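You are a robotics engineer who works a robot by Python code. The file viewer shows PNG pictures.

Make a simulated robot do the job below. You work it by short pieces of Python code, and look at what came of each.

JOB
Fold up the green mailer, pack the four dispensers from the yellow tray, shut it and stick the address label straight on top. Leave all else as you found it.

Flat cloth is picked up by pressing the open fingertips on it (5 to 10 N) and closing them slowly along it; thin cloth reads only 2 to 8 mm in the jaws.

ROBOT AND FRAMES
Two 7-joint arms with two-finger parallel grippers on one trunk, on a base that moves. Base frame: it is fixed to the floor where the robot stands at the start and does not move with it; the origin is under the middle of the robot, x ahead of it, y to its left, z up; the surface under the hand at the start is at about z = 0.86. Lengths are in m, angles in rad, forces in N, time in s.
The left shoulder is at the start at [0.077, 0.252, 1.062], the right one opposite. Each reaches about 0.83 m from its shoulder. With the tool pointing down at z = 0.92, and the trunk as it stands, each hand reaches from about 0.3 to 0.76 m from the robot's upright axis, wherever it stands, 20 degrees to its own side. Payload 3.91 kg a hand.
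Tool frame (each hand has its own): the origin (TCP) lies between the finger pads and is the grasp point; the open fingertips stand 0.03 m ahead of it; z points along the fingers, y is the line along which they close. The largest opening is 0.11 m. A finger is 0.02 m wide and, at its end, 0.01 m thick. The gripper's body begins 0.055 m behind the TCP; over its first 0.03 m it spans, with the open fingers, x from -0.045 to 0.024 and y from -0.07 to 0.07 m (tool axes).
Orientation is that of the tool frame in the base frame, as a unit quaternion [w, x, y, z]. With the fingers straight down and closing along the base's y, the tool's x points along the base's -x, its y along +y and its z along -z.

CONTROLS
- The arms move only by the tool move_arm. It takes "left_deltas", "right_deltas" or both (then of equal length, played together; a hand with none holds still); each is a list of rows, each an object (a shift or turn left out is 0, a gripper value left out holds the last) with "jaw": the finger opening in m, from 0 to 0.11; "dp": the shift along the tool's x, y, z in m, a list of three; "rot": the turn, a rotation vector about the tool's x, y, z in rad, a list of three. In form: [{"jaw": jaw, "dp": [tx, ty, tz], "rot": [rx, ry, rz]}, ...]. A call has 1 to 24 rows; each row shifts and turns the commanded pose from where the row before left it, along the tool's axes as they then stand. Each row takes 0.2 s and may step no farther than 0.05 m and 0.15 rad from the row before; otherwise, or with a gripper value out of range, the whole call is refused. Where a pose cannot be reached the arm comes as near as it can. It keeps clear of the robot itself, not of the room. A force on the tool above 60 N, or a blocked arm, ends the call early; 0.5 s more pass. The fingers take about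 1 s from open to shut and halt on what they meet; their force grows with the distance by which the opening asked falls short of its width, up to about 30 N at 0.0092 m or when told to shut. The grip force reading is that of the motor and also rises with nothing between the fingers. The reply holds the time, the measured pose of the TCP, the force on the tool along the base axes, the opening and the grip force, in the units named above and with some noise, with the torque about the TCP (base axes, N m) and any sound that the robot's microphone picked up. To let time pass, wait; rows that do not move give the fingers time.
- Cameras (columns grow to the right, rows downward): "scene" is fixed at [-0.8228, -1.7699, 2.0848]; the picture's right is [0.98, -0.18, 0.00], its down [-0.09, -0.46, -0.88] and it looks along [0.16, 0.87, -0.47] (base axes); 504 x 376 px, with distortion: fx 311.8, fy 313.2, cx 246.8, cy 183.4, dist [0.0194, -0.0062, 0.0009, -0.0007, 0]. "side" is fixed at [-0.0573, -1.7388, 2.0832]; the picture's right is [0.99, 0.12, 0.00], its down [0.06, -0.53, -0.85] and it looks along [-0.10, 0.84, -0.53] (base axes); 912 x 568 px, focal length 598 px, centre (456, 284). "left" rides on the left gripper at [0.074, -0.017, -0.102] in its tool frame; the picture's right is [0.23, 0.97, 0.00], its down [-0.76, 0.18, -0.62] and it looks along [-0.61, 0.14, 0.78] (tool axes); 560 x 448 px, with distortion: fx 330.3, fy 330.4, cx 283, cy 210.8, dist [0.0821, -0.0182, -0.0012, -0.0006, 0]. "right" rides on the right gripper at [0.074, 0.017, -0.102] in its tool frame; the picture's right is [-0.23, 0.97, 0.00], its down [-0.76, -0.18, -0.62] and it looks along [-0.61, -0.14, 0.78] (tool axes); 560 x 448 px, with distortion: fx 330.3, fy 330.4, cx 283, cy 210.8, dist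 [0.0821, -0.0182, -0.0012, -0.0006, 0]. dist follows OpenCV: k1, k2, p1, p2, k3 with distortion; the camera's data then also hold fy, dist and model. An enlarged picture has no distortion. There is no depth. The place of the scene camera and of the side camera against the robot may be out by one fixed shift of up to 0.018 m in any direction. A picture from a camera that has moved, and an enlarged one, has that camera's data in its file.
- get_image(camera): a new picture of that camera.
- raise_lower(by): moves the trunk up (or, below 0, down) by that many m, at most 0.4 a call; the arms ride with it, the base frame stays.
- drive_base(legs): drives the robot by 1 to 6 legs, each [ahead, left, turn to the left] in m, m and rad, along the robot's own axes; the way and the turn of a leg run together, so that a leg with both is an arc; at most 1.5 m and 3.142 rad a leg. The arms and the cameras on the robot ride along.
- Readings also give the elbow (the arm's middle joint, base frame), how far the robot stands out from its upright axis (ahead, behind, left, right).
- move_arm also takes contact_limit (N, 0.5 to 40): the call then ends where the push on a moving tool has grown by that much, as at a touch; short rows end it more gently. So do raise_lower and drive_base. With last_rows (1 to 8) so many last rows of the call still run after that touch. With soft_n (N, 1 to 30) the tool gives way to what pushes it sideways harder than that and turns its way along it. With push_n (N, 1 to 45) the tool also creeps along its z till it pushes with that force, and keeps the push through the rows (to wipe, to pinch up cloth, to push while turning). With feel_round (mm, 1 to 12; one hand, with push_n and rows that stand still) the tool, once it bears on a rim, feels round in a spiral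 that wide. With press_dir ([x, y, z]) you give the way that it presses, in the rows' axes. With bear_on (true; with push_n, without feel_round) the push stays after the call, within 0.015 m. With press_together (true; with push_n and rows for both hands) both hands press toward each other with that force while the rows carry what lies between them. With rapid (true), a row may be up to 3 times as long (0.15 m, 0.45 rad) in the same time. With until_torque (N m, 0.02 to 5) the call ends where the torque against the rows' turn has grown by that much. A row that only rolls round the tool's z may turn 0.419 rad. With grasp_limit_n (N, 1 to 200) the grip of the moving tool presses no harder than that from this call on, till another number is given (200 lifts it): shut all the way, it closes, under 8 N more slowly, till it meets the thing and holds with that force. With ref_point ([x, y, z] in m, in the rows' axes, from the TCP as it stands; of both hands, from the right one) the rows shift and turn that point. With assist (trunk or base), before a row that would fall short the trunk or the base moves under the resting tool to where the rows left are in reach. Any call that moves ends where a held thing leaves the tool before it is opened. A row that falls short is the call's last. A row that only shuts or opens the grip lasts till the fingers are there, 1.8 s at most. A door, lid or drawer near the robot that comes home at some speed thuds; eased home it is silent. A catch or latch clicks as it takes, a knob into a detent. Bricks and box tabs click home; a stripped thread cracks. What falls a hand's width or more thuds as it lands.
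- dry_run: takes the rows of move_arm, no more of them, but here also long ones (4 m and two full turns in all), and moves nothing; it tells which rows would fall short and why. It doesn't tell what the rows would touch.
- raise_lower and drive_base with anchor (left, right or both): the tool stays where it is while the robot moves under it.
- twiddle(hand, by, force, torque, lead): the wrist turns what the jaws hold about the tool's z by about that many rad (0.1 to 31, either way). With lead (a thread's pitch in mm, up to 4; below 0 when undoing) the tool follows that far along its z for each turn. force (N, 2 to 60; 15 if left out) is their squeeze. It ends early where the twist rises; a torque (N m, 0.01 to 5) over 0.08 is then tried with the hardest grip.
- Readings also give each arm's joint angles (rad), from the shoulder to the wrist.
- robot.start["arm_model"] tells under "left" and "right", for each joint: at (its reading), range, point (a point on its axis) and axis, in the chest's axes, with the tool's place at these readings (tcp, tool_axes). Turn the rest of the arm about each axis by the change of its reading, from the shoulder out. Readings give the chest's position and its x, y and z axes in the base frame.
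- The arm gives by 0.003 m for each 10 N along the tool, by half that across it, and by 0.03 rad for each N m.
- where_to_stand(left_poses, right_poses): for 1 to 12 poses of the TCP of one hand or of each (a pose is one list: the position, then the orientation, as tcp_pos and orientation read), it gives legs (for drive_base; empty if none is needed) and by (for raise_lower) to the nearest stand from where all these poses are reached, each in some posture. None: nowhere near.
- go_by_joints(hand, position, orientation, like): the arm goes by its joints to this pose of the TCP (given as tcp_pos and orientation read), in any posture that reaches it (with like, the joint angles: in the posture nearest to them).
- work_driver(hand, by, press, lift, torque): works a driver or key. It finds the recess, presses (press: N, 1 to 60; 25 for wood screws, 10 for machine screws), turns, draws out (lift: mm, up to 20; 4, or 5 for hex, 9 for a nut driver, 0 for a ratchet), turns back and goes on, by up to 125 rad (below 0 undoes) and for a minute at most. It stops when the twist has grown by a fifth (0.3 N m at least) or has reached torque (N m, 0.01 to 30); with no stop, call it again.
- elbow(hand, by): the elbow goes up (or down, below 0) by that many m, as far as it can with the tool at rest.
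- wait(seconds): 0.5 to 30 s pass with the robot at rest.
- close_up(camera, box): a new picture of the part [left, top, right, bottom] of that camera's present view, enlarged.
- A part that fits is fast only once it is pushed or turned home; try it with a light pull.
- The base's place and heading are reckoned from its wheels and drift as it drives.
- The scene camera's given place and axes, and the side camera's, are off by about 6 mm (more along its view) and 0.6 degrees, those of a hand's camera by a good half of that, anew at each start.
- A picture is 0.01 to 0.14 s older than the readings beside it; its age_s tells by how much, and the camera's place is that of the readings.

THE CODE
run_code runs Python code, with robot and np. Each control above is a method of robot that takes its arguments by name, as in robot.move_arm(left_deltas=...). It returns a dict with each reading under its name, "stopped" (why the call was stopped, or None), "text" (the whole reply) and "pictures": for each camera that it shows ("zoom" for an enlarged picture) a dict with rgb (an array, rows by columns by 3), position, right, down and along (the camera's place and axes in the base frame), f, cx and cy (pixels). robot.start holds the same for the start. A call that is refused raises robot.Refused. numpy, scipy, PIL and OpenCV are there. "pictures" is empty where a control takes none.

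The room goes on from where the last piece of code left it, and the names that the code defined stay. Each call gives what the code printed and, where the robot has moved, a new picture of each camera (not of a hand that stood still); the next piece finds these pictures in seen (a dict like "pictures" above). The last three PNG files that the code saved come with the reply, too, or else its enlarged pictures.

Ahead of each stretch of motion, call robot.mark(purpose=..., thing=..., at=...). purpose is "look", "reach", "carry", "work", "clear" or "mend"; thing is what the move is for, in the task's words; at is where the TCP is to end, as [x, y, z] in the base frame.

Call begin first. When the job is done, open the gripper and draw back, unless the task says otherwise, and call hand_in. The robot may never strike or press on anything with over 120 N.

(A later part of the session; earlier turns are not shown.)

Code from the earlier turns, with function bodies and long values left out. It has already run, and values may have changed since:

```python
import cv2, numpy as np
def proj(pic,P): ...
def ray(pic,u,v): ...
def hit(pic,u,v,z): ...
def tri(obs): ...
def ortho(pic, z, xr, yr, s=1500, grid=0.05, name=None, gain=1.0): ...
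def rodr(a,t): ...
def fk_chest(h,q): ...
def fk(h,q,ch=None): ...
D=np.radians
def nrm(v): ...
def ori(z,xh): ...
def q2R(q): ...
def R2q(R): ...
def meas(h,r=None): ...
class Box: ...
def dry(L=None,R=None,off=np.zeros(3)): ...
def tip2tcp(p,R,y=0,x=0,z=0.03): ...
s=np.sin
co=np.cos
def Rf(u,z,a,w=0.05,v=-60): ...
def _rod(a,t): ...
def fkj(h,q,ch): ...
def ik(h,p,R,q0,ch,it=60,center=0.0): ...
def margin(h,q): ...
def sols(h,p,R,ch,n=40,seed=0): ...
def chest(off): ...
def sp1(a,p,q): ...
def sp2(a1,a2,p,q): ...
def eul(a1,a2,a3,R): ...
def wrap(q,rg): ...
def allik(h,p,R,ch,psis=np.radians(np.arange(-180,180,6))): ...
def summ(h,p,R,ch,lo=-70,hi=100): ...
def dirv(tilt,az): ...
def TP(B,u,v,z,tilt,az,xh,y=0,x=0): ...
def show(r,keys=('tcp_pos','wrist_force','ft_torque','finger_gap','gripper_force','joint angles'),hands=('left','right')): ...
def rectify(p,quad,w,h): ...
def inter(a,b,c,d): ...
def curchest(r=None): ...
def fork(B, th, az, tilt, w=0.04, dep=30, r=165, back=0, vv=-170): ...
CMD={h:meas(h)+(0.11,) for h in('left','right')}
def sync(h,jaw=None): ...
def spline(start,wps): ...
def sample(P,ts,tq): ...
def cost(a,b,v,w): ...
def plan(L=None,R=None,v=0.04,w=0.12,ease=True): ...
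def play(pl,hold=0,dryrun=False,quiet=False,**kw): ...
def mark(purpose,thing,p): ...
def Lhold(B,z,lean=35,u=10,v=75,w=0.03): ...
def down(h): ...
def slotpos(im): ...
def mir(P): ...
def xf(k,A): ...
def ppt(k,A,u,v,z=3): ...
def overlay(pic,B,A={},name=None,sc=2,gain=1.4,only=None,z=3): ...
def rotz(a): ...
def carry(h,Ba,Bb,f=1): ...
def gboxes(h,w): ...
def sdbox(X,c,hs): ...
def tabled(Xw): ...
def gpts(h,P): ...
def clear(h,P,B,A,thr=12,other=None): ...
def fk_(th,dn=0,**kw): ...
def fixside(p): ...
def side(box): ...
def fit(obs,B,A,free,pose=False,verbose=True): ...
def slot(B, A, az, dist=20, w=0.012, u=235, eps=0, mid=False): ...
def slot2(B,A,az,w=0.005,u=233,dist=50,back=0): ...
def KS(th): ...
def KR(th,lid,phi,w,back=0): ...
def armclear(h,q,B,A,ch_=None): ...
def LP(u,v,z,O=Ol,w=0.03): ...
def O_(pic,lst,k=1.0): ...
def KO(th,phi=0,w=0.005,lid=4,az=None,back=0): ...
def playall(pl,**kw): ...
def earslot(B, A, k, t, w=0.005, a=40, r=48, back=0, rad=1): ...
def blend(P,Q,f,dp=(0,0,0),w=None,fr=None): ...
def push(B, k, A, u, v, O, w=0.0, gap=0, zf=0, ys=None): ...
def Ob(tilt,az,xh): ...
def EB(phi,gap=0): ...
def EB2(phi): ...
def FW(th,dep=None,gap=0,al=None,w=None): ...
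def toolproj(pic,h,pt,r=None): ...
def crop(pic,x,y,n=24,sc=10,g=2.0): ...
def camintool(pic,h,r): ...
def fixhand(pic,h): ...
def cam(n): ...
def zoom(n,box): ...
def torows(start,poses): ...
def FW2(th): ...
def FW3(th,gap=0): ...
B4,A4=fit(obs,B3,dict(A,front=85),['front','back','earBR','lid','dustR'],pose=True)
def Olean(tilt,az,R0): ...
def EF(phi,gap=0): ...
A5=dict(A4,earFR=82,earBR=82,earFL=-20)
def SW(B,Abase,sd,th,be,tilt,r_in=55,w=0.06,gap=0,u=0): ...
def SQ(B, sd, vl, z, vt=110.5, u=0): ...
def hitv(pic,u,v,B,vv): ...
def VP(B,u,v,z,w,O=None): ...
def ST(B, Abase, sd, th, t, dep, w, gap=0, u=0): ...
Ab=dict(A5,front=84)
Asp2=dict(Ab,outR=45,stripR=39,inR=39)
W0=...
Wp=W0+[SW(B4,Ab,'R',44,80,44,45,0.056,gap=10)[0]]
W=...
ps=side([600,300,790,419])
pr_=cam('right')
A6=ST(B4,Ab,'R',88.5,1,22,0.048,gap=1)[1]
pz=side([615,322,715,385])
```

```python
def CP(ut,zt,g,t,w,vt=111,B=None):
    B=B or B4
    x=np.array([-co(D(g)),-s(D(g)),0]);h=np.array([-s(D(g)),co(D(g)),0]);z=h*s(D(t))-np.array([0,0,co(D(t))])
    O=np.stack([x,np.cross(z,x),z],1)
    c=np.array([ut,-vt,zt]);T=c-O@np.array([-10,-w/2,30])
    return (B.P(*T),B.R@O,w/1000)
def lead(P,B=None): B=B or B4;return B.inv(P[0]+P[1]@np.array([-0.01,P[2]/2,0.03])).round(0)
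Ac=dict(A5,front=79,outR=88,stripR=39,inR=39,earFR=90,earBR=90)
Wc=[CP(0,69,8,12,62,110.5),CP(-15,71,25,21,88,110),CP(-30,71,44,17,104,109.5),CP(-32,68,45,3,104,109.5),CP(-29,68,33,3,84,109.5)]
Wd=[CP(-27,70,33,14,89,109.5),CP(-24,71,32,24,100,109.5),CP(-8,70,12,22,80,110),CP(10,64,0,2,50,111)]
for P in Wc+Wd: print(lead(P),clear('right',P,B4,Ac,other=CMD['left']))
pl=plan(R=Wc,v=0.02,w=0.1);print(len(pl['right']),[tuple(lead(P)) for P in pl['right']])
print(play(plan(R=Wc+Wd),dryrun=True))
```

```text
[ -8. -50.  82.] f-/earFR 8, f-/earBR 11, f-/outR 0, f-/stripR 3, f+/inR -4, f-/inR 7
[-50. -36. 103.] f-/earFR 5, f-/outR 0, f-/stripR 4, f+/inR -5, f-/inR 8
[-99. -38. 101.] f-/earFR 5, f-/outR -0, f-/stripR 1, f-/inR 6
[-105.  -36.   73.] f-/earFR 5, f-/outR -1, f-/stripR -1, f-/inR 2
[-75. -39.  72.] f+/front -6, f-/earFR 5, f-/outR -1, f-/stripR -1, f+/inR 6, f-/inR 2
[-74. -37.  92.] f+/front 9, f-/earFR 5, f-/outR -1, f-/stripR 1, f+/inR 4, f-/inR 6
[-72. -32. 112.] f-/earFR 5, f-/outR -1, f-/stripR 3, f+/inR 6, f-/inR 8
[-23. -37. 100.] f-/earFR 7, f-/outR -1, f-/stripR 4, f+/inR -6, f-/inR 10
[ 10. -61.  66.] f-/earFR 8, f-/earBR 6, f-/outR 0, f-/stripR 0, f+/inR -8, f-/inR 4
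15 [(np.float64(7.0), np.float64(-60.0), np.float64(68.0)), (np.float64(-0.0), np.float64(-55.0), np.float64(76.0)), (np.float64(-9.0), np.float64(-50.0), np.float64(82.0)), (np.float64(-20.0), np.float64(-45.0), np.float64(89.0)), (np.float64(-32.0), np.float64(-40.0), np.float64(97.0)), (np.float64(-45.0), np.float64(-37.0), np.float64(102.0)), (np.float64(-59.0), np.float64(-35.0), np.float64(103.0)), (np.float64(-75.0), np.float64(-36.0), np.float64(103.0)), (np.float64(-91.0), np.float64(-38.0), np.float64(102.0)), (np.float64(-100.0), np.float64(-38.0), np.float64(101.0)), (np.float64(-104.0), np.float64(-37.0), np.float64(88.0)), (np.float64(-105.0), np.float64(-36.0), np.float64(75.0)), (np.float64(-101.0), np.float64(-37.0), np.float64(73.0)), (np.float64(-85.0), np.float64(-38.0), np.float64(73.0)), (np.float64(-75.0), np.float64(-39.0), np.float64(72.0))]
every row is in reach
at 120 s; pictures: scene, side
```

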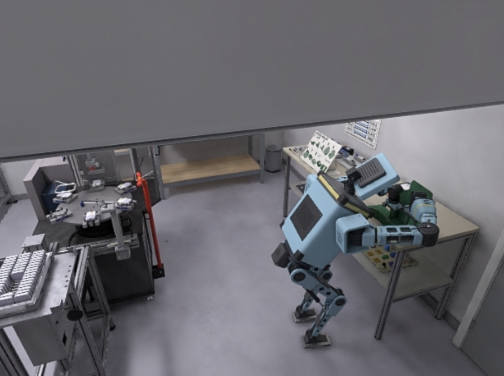

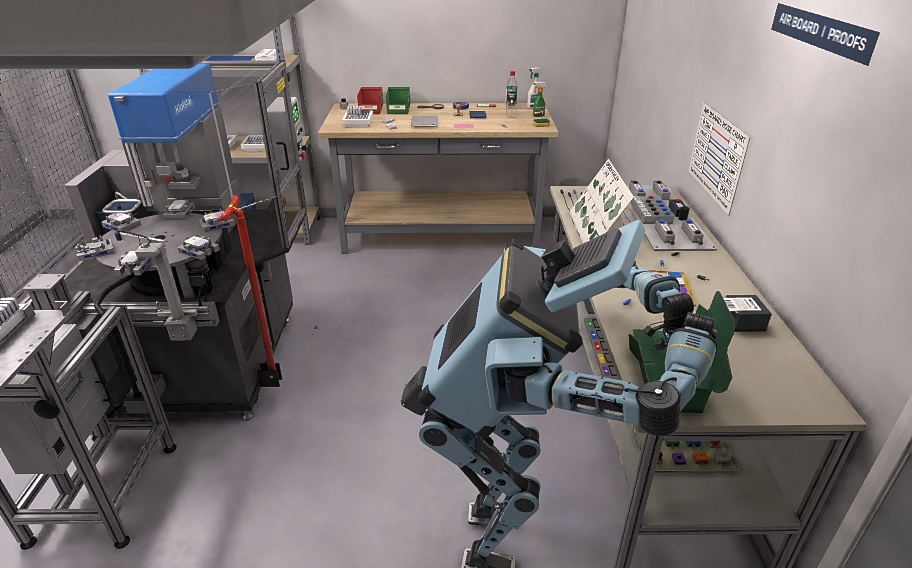

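```python
Wc=[CP(0,67,8,12,62,110.5),CP(-15,69,25,21,88,110),CP(-30,69,44,17,104,109.3),CP(-32,66,45,3,104,109),CP(-29,66,33,3,84,109.3)]
mark('mend','front wall of the green mailer',Wc[-1][0])
r=play(plan(R=Wc,v=0.022,w=0.1))
ps=side([600,300,790,419]);pr_=cam('right')
Ac['front']=90
overlay(ps,B4,Ac,'s.png',sc=1.5,gain=1.6);overlay(pr_,B4,Ac,'r.png',sc=2,gain=1.4)
```

```text
t 123.2 stopped: None
  left [0.4476, -0.1973, 0.8938] [0.8, 2.2, 19.0] [0.09, 0.17, -0.1] 0.0023 29.8 [2.025, 0.45, -1.344, 1.696, 1.384, -1.723, 1.229]
  right [0.3685, -0.3872, 0.9575] [-3.6, -3.0, 0.7] [-0.07, 0.1, 0.16] 0.0821 1.3 [2.248, 0.522, -1.422, 1.878, 1.759, -1.696, 0.768]
  >> right joints allow a turn about the tool's z of: [2.269, -3.665]
  err right [-1.8 -1.4 -0.2] [ 0.1 -0.2  0.2]
at 123 s; pictures: scene, right, side, s.png, r.png
```

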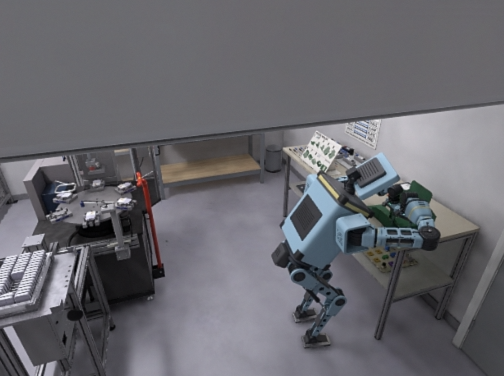

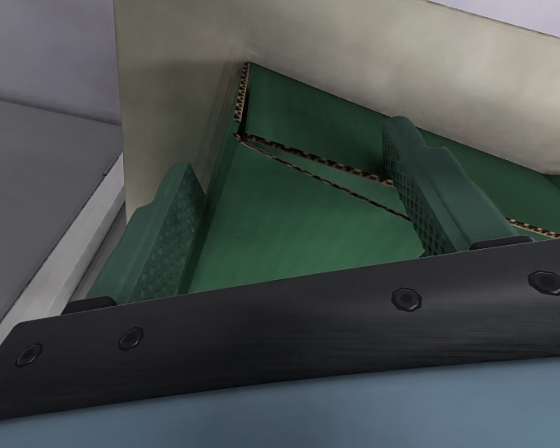

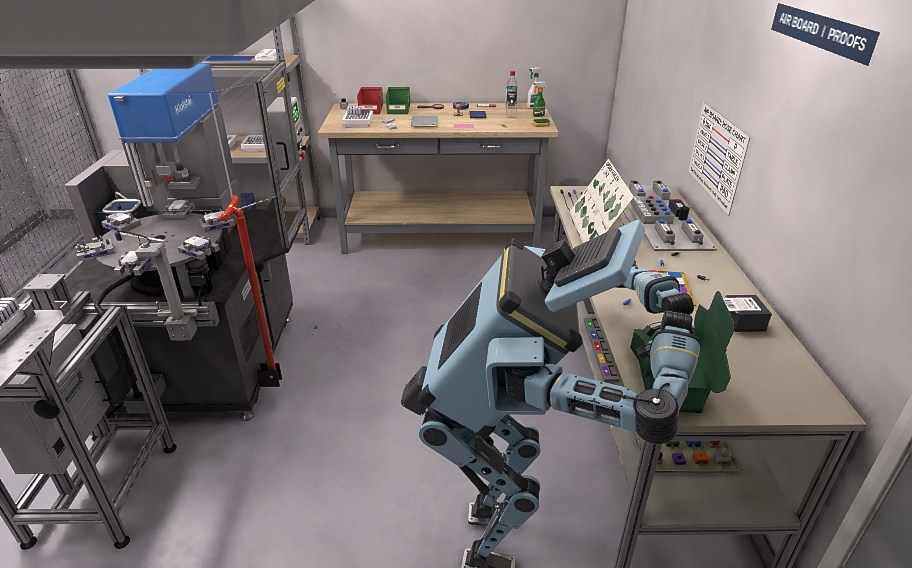

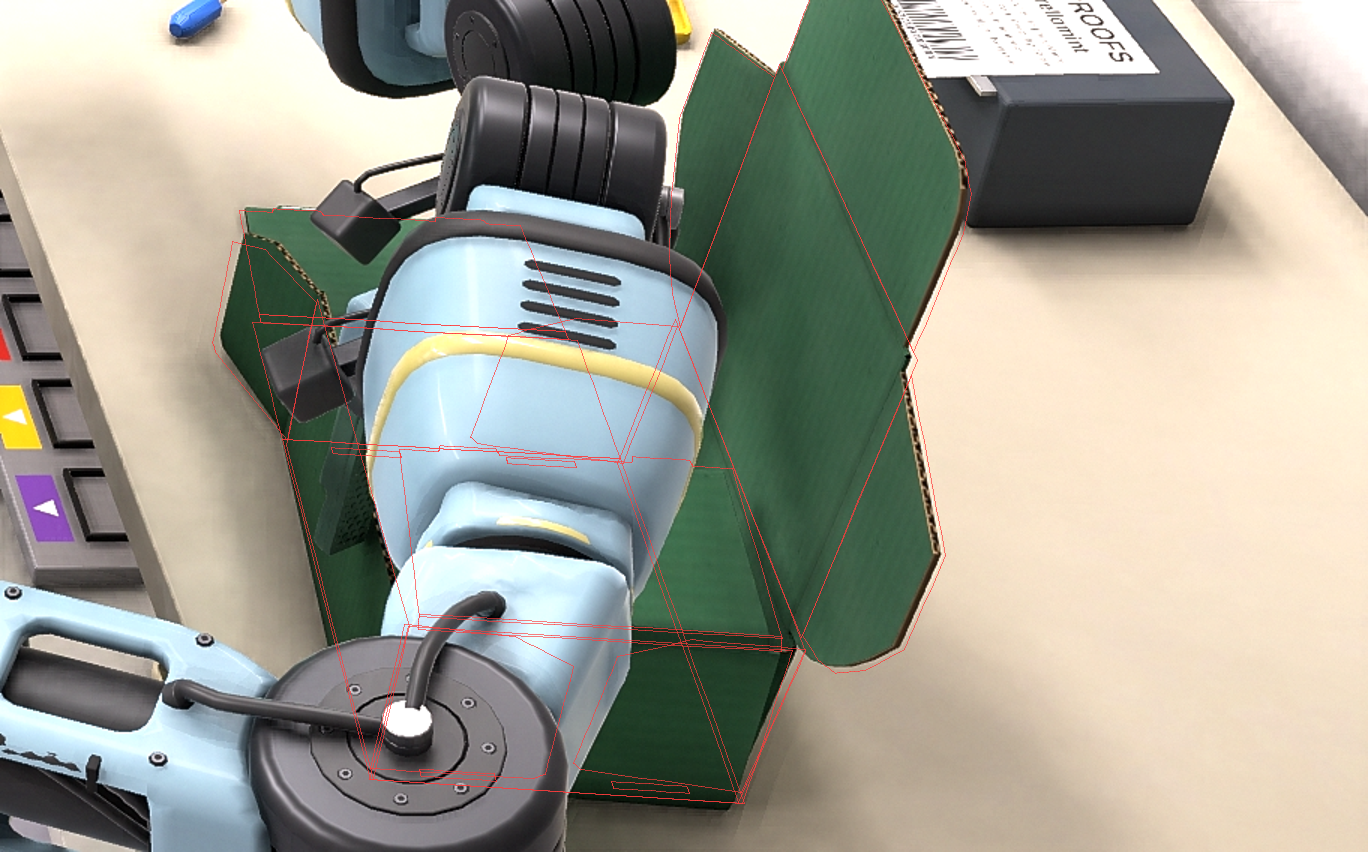

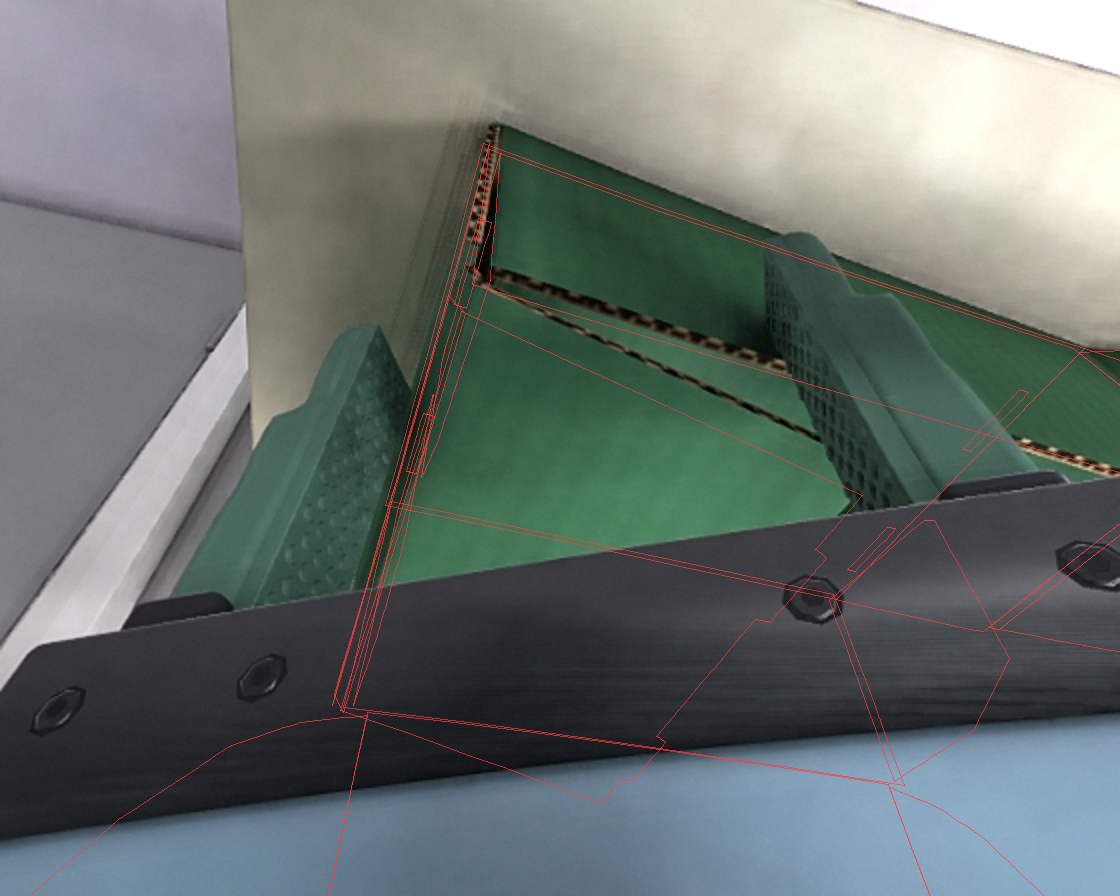

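```python
obs=O_(ps,[('dustL',(261,170,3),(716,30)),('dustR',(261,-170,3),(936,553)),('dustR',(215,-170,3),(899,646)),('lid',(294,-97.5,3),(906,357)),('inL',(-65.5,278.5,3),(246,208)),('outR',(73,-107,0),(733,808)),('inR',(65.5,-278.5,0),(729,469)),('outR',(73,-191.5,0),(791,649))],1/1.5)+O_(pr_,[('outR',(-73,-107,0),(491,124)),('inR',(-69,-197.5,0),(478,280))],0.5)
B5,Af=fit(obs,B4,dict(Ac,stripR=40),['back','outR','inR'],pose=True)
overlay(ps,B5,dict(Af,front=92),'s.png',sc=1.5,gain=1.6);overlay(pr_,B5,dict(Af,front=92),'r.png',sc=2,gain=1.4)
```

```text
{'back': 84.1, 'lid': 1.0, 'earBL': 90.0, 'dustR': 0.0, 'earBR': 90.0, 'front': 90.0, 'earFR': 90.0, 'earFL': -20.0, 'outR': 87.7, 'stripR': 40.0, 'inR': 40.7} [ 0.4253 -0.3011  0.8595] 1.01 res mm [[-0.2, 0.8], [-0.5, 0.3], [-2.3, 0.7], [1.7, 0.8], [-0.7, -0.4], [1.2, -0.3], [-0.9, -0.4], [-2.3, 2.3], [0.5, 2.4], [-0.3, 4.8]]
at 123 s; pictures: s.png, r.png
```

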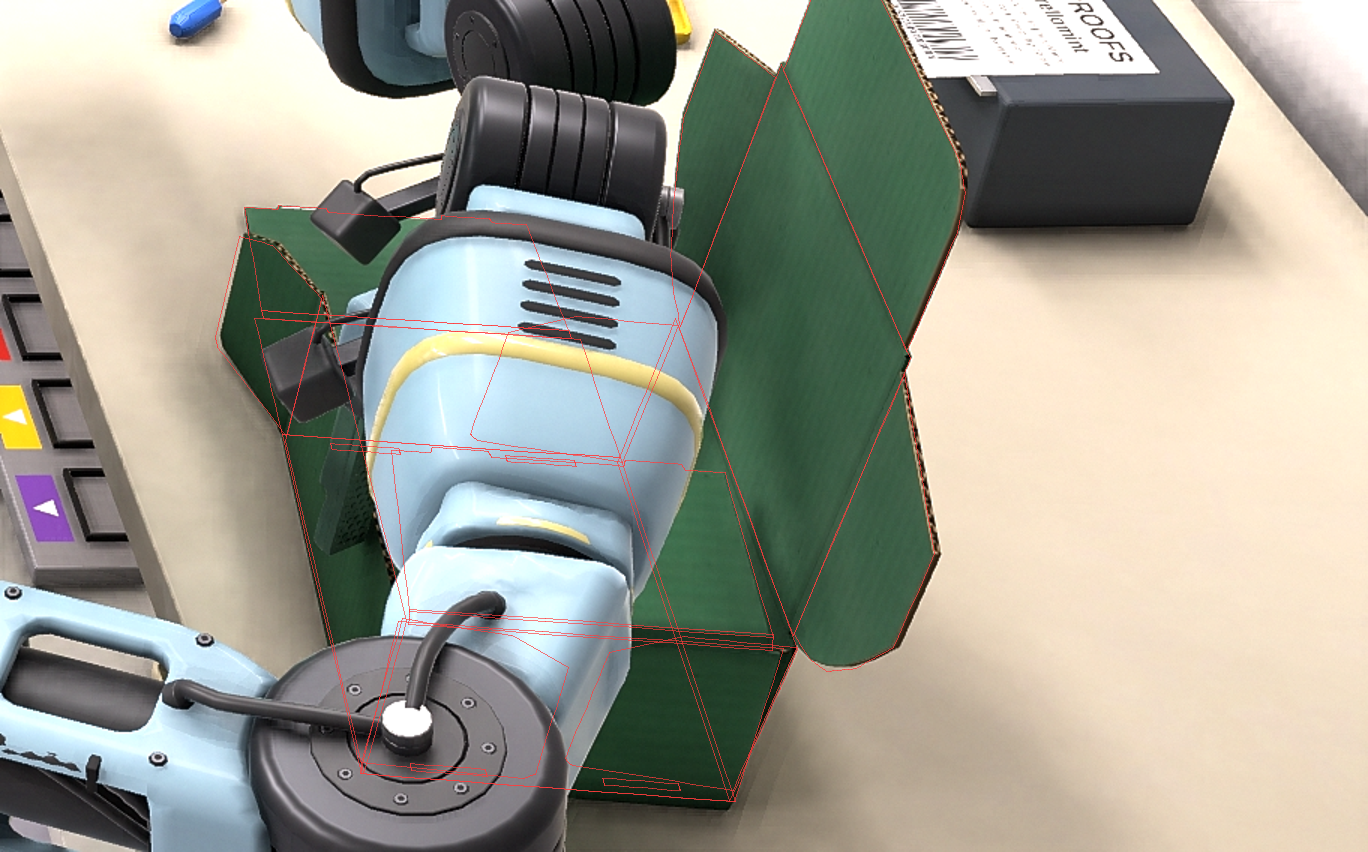

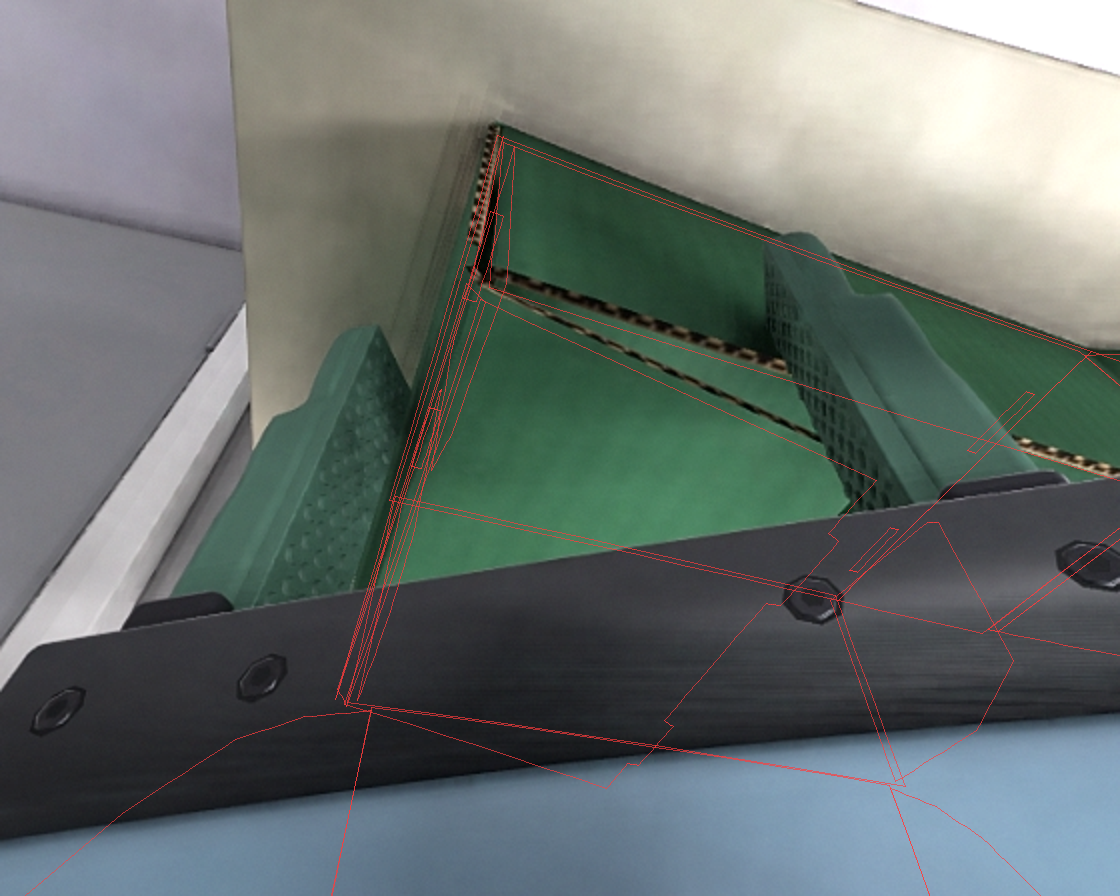

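```python
B5=Box([0.4247,-0.3027,0.8595],D(1.0))
P=CMD['right'];print(B5.inv(P[0]+P[1]@np.array([-0.01,-P[2]/2,0.03])),lead(P,B5))
Wd=[CP(-26,68,34,14,89,109.6,B5),CP(-23,69,33,24,100,109.6,B5),CP(-8,68,13,22,82,110,B5),CP(10,63,0,2,50,110.8,B5)]
for P in Wd: print(lead(P,B5))
mark('work','right inner wall of the green mailer',Wd[-1][0])
r=play(plan(R=Wd,v=0.022,w=0.1))
ps=side([600,300,790,419]);pr_=cam('right')
A6=dict(Ac,front=84,stripR=61,inR=61)
overlay(ps,B5,A6,'s.png',sc=1.5,gain=1.6);overlay(pr_,B5,A6,'r.png',sc=2,gain=1.4)
```

```text
[ -25.0479 -110.081    66.    ] [-72. -40.  70.]
[-74. -38.  90.]
[-73. -33. 110.]
[-25. -36.  99.]
[ 10. -61.  65.]
t 126.0 stopped: None
  left [0.4481, -0.197, 0.8939] [0.8, 1.8, 20.8] [0.03, 0.15, 0.27] 0.0023 30.0 [2.025, 0.449, -1.346, 1.695, 1.382, -1.723, 1.241]
  right [0.4261, -0.3901, 0.9551] [-2.1, -0.8, 1.5] [0.01, 0.07, 0.06] 0.0501 0.3 [2.271, 0.478, -1.484, 1.679, 1.719, -1.669, 1.199]
  >> right joints allow a turn about the tool's z of: [1.745, -4.189]
  err right [-0.1 -0.6  1.7] [0.3 0.2 0. ]
at 126 s; pictures: scene, right, side, s.png, r.png
```

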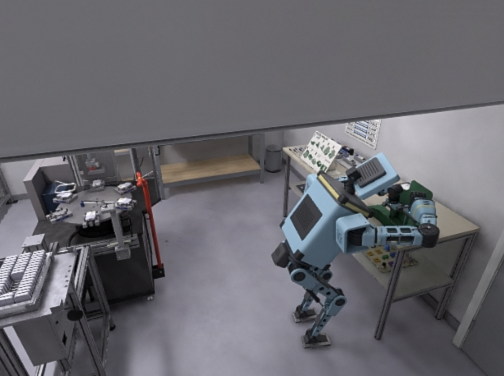

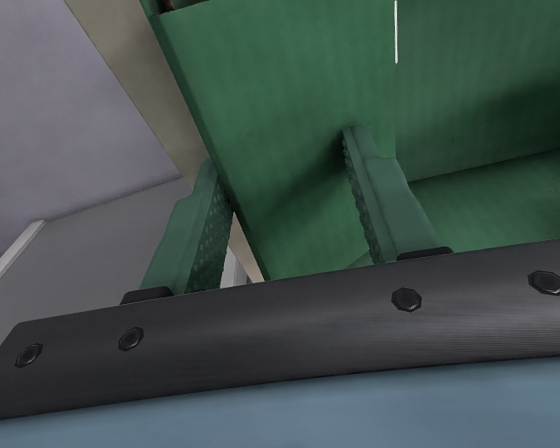

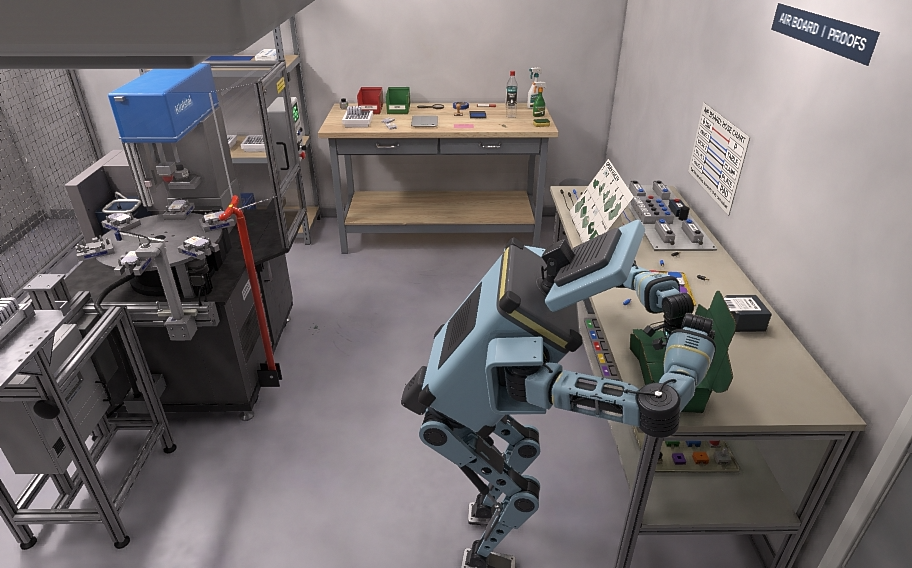

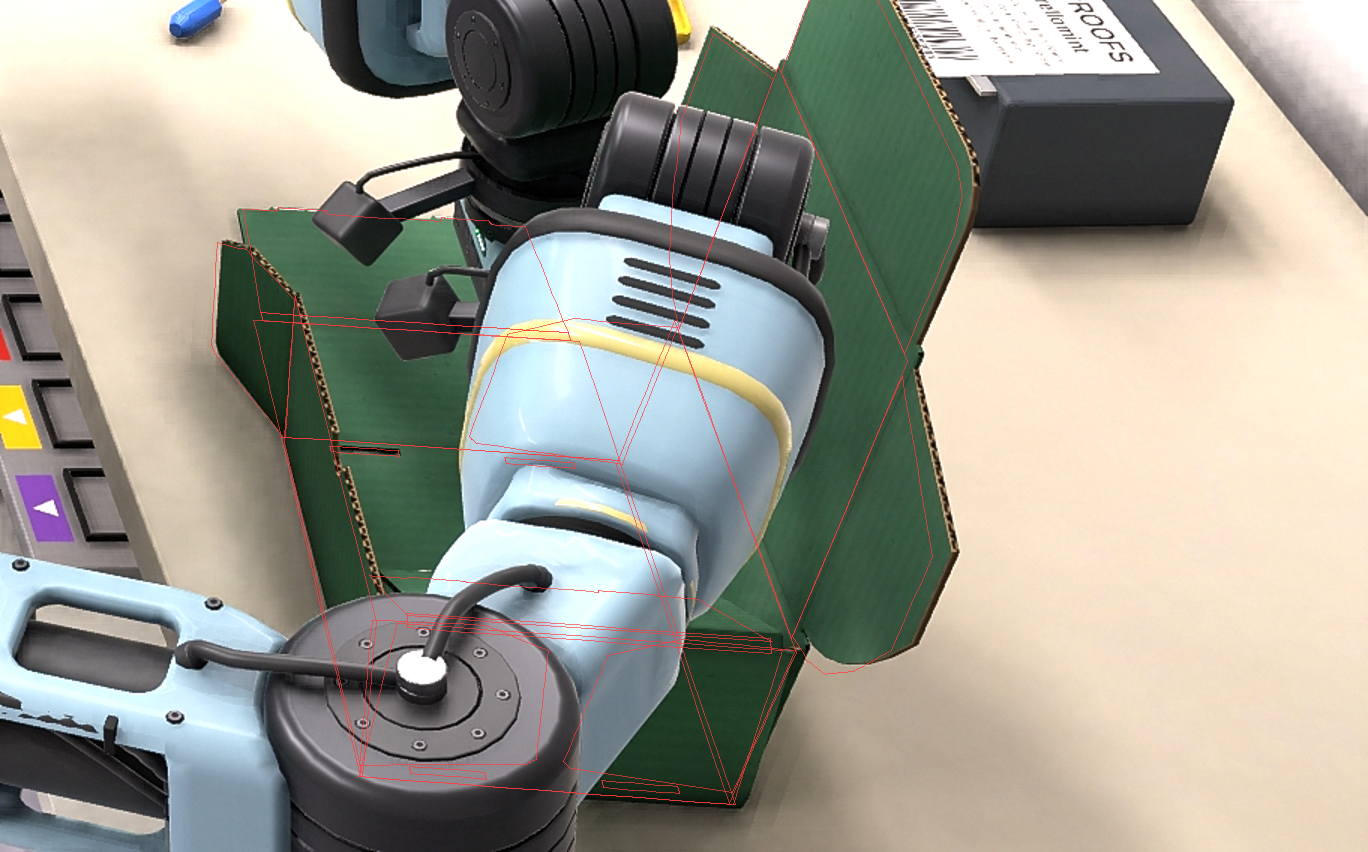

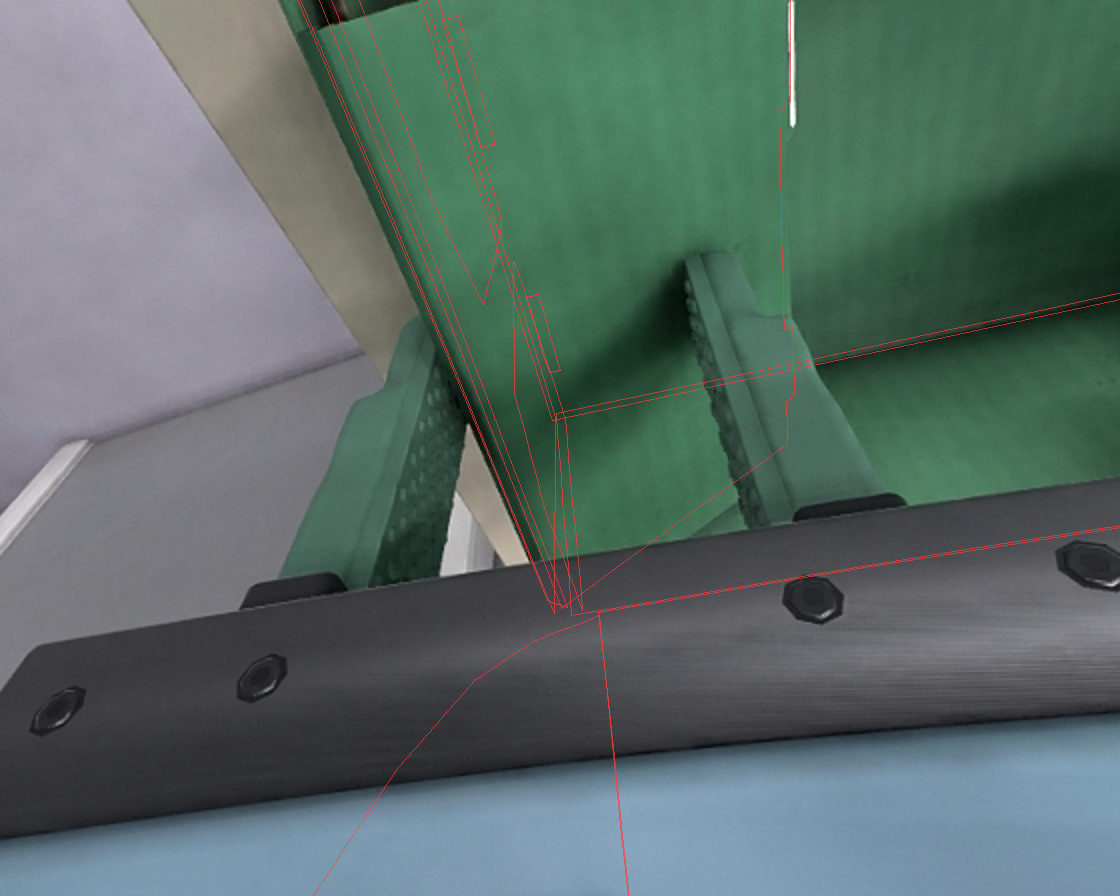

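```python
obs=O_(ps,[('dustL',(261,170,3),(712,26)),('dustR',(261,-170,3),(954,551)),('dustR',(215,-170,3),(915,643)),('lid',(294,-97.5,3),(919,355)),('inL',(-65.5,278.5,3),(238,210)),('outR',(73,-107,0),(747,806)),('base',(-26,99,3),(399,455)),('front',(-154.5,105,3),(301,296))],1/1.5)
B5,Af=fit(obs,B4,dict(A6),['back','front'],pose=True)
B5=Box(B5.c+np.array([0,-0.001,0]),B5.yaw)
P=CMD['right'];print(B5.inv(P[0]+P[1]@np.array([0,-P[2]/2,0.03])))
W=[SQ(B5,'R',61,50,111),SQ(B5,'R',61.3,29,111.3)]
W=[(p,R,0.05) for p,R,w in W]
mark('work','right inner wall of the green mailer',W[-1][0])
r=play(plan(R=W,v=0.006),contact_limit=12)
print(B5.inv(meas('right')[0]))
pr_=cam('right');overlay(pr_,B5,dict(Af,stripR=72,inR=72),'r.png',sc=2,gain=1.4)
```

```text
{'back': 84.3, 'lid': 1.0, 'earBL': 90.0, 'dustR': 0.0, 'earBR': 90.0, 'front': 84.4, 'earFR': 90.0, 'earFL': -20.0, 'outR': 88.0, 'stripR': 61.0, 'inR': 61.0} [ 0.4291 -0.3006  0.8595] 2.41 res mm [[-0.3, 1.0], [-0.4, -0.2], [-1.2, 0.7], [1.5, 0.2], [0.3, -0.8], [1.8, -0.6], [-1.1, -0.3], [0.0, 0.2]]
[  -7.1568 -111.6439   63.    ]
t 128.1 stopped: None
  left [0.4481, -0.197, 0.8939] [1.3, 1.2, 20.9] [0.15, 0.2, 0.22] 0.0023 30.2 [2.019, 0.45, -1.347, 1.695, 1.381, -1.717, 1.237]
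  right [0.4332, -0.3881, 0.9198] [1.1, 0.0, 0.9] [0.02, 0.04, -0.05] 0.0502 0.7 [2.225, 0.456, -1.539, 1.66, 1.658, -1.628, 1.169]
  >> right joints allow a turn about the tool's z of: [1.745, -4.014]
  err right [ 0.5 -0.2  1.3] [ 0.2 -0.1 -0.1]
[  0.4731 -86.56    60.3   ]
at 128 s; pictures: scene, right, side, r.png
```

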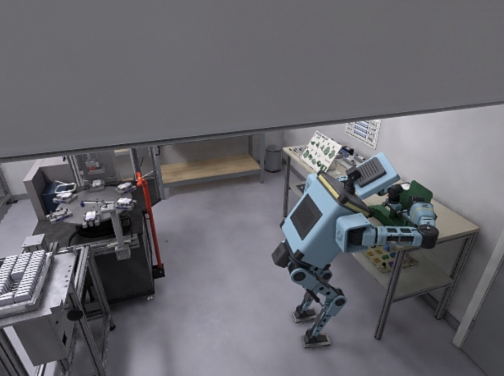

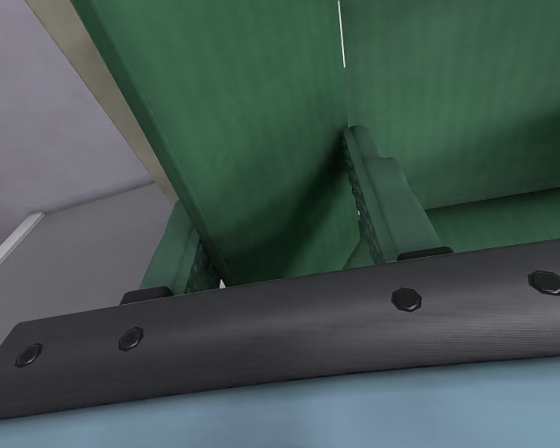

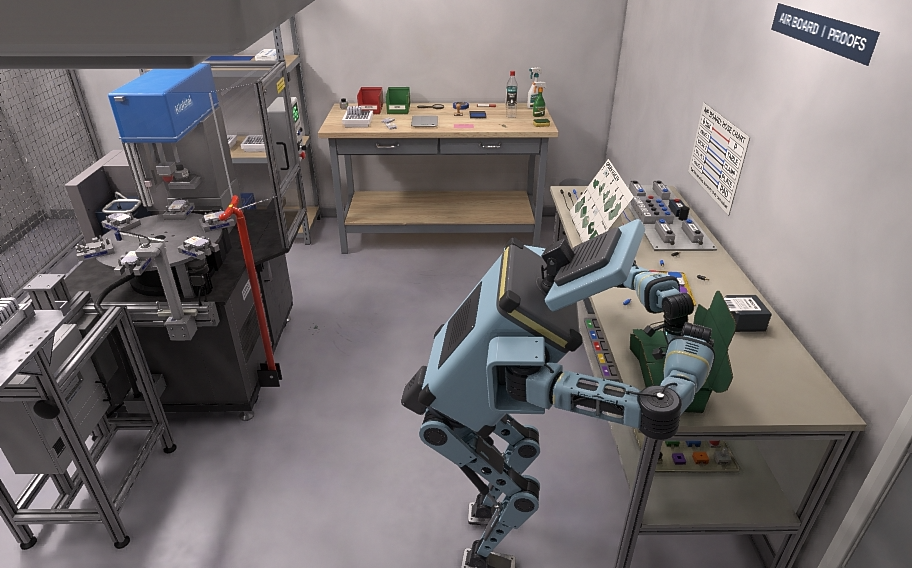

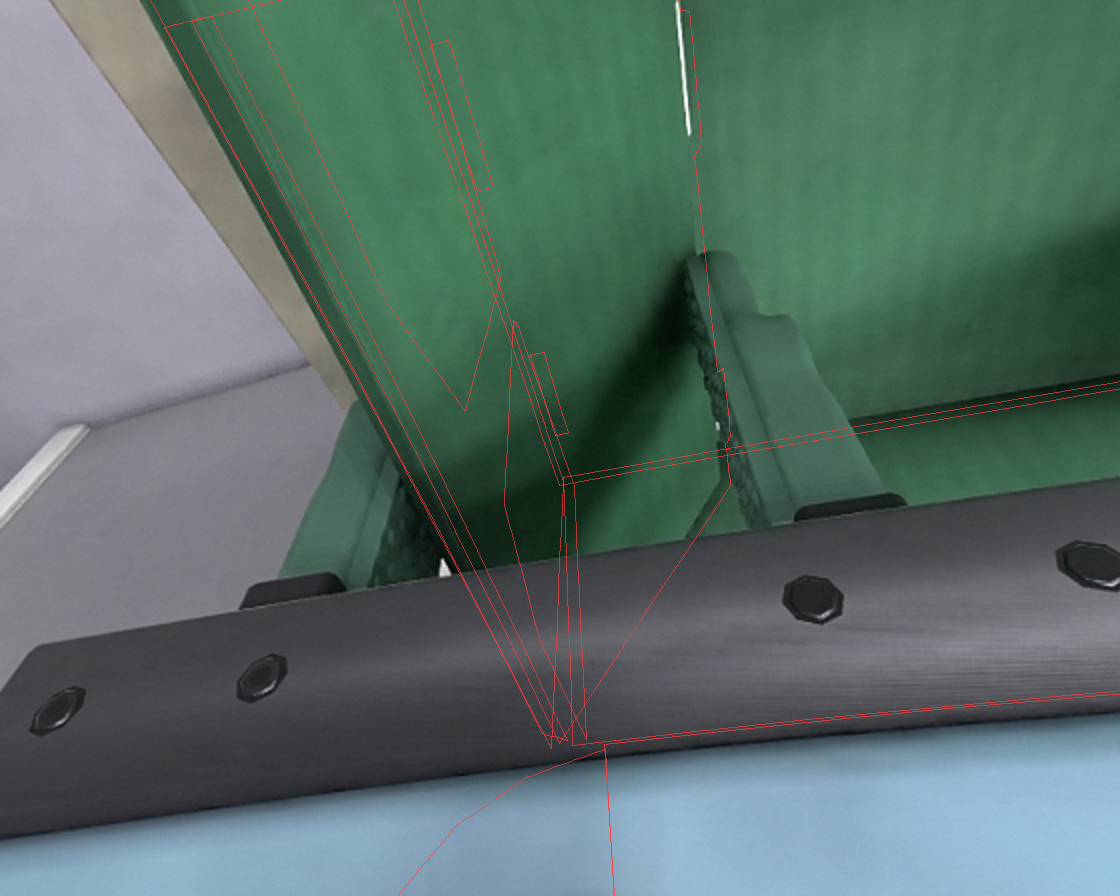

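```python
W=[SQ(B5,'R',76,22,112.5),SQ(B5,'R',88,19,112),SQ(B5,'R',96.5,19,110.5)]
mark('work','right inner wall of the green mailer',W[-1][0])
pl=plan(R=W,v=0.004);print(len(pl['right']),[round(P[2]*1000) for P in pl['right']])
r=play(pl)
print(B5.inv(meas('right')[0]))
pr_=cam('right');overlay(pr_,B5,dict(Af,outR=89,stripR=89,inR=89),'r.png',sc=2,gain=1.4)
```

```text
7 [48, 43, 39, 34, 27, 19, 14]
t 130.8 stopped: None
  left [0.4481, -0.1971, 0.8939] [0.6, 0.8, 20.3] [0.07, 0.11, 0.27] 0.0023 30.4 [2.019, 0.449, -1.347, 1.695, 1.381, -1.719, 1.237]
  right [0.4325, -0.4059, 0.9098] [-1.2, 1.7, 1.1] [0.07, 0.06, 0.0] 0.0136 0.2 [2.206, 0.503, -1.545, 1.691, 1.635, -1.62, 1.145]
  >> right joints allow a turn about the tool's z of: [1.92, -4.014]
  err right [-0.9 -0.9  1.3] [ 0.1 -0.3  0.2]
[  -0.9762 -104.3147   50.3   ]
at 131 s; pictures: scene, right, side, r.png
```

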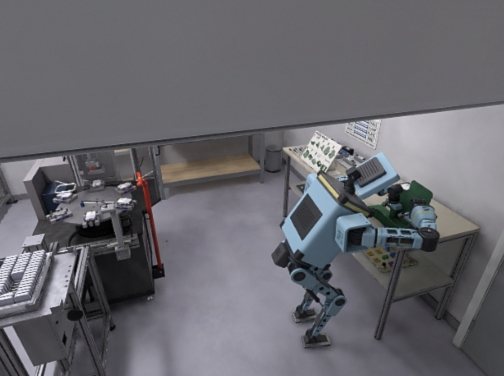

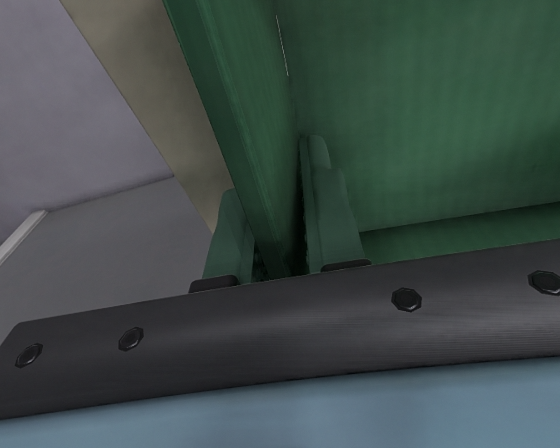

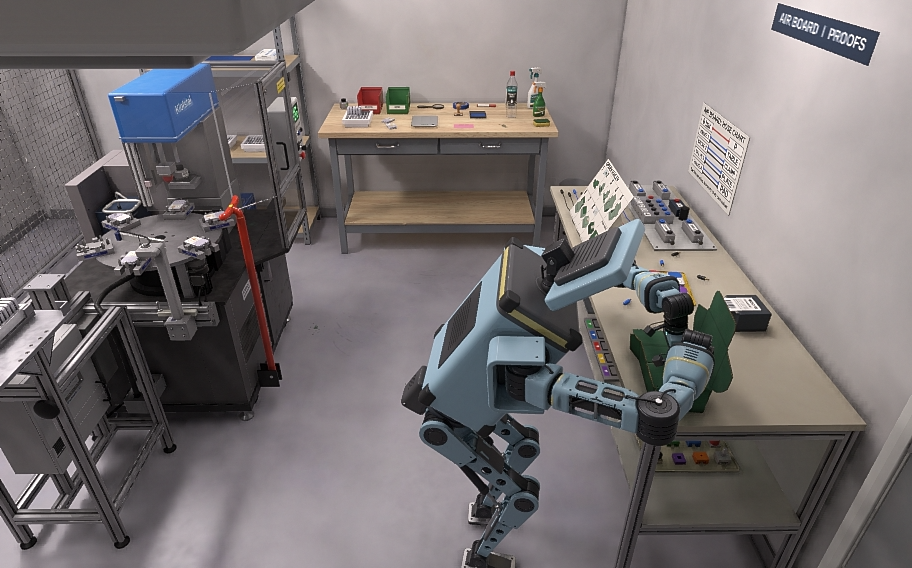

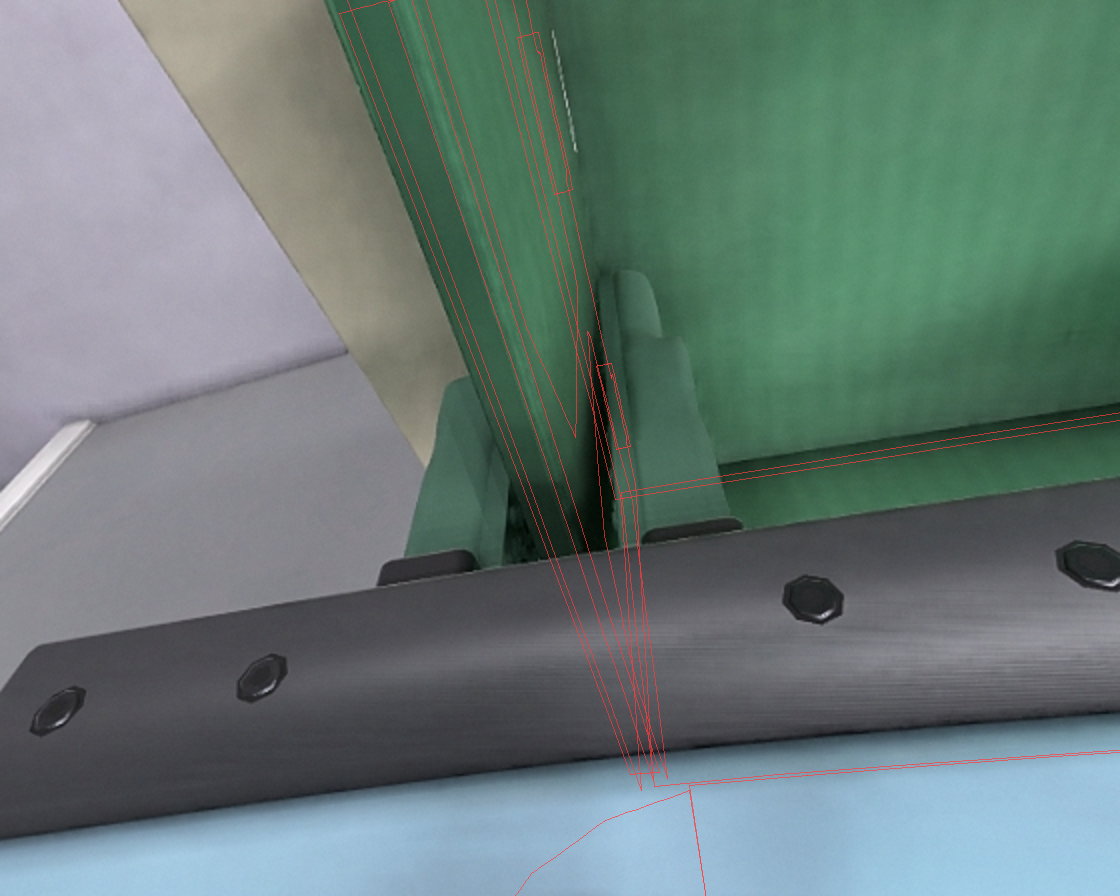

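```python
mark('work','right inner wall of the green mailer',CMD['right'][0])
r=robot.move_arm(right_deltas=[{'jaw':0.0},{}]);show(r);CMD['right']=(*CMD['right'][:2],0.0)
r=robot.move_arm(right_deltas=[{},{},{}],push_n=15,bear_on=True);show(r);sync('right')
print(B5.inv(meas('right')[0]))
pr_=cam('right');overlay(pr_,B5,dict(Af,outR=90,stripR=90,inR=90),'r.png',sc=2,gain=1.4)
```

```text
t 131.5 stopped: None
  left [0.4481, -0.1971, 0.8939] [0.4, 2.5, 20.9] [0.08, 0.14, 0.26] 0.0023 29.9 [2.019, 0.45, -1.347, 1.695, 1.381, -1.719, 1.237]
  right [0.4332, -0.4067, 0.9099] [-0.1, -2.2, 0.6] [-0.08, -0.04, -0.17] 0.0085 29.5 [2.208, 0.504, -1.546, 1.691, 1.634, -1.621, 1.152]
  >> right joints allow a turn about the tool's z of: [1.92, -4.014]
t 132.3 stopped: None
  left [0.4481, -0.1971, 0.8939] [2.2, 1.6, 19.8] [0.04, 0.12, 0.25] 0.0023 30.2 [2.019, 0.449, -1.349, 1.691, 1.379, -1.717, 1.236]
  right [0.4332, -0.4067, 0.9098] [-0.8, -3.8, 15.1] [-0.14, 0.11, -0.25] 0.0086 29.9 [2.204, 0.503, -1.545, 1.688, 1.632, -1.623, 1.15]
  >> right joints allow a turn about the tool's z of: [1.745, -4.014]
[  -0.3105 -105.1435   50.3   ]
at 132 s; pictures: scene, right, side, r.png
```

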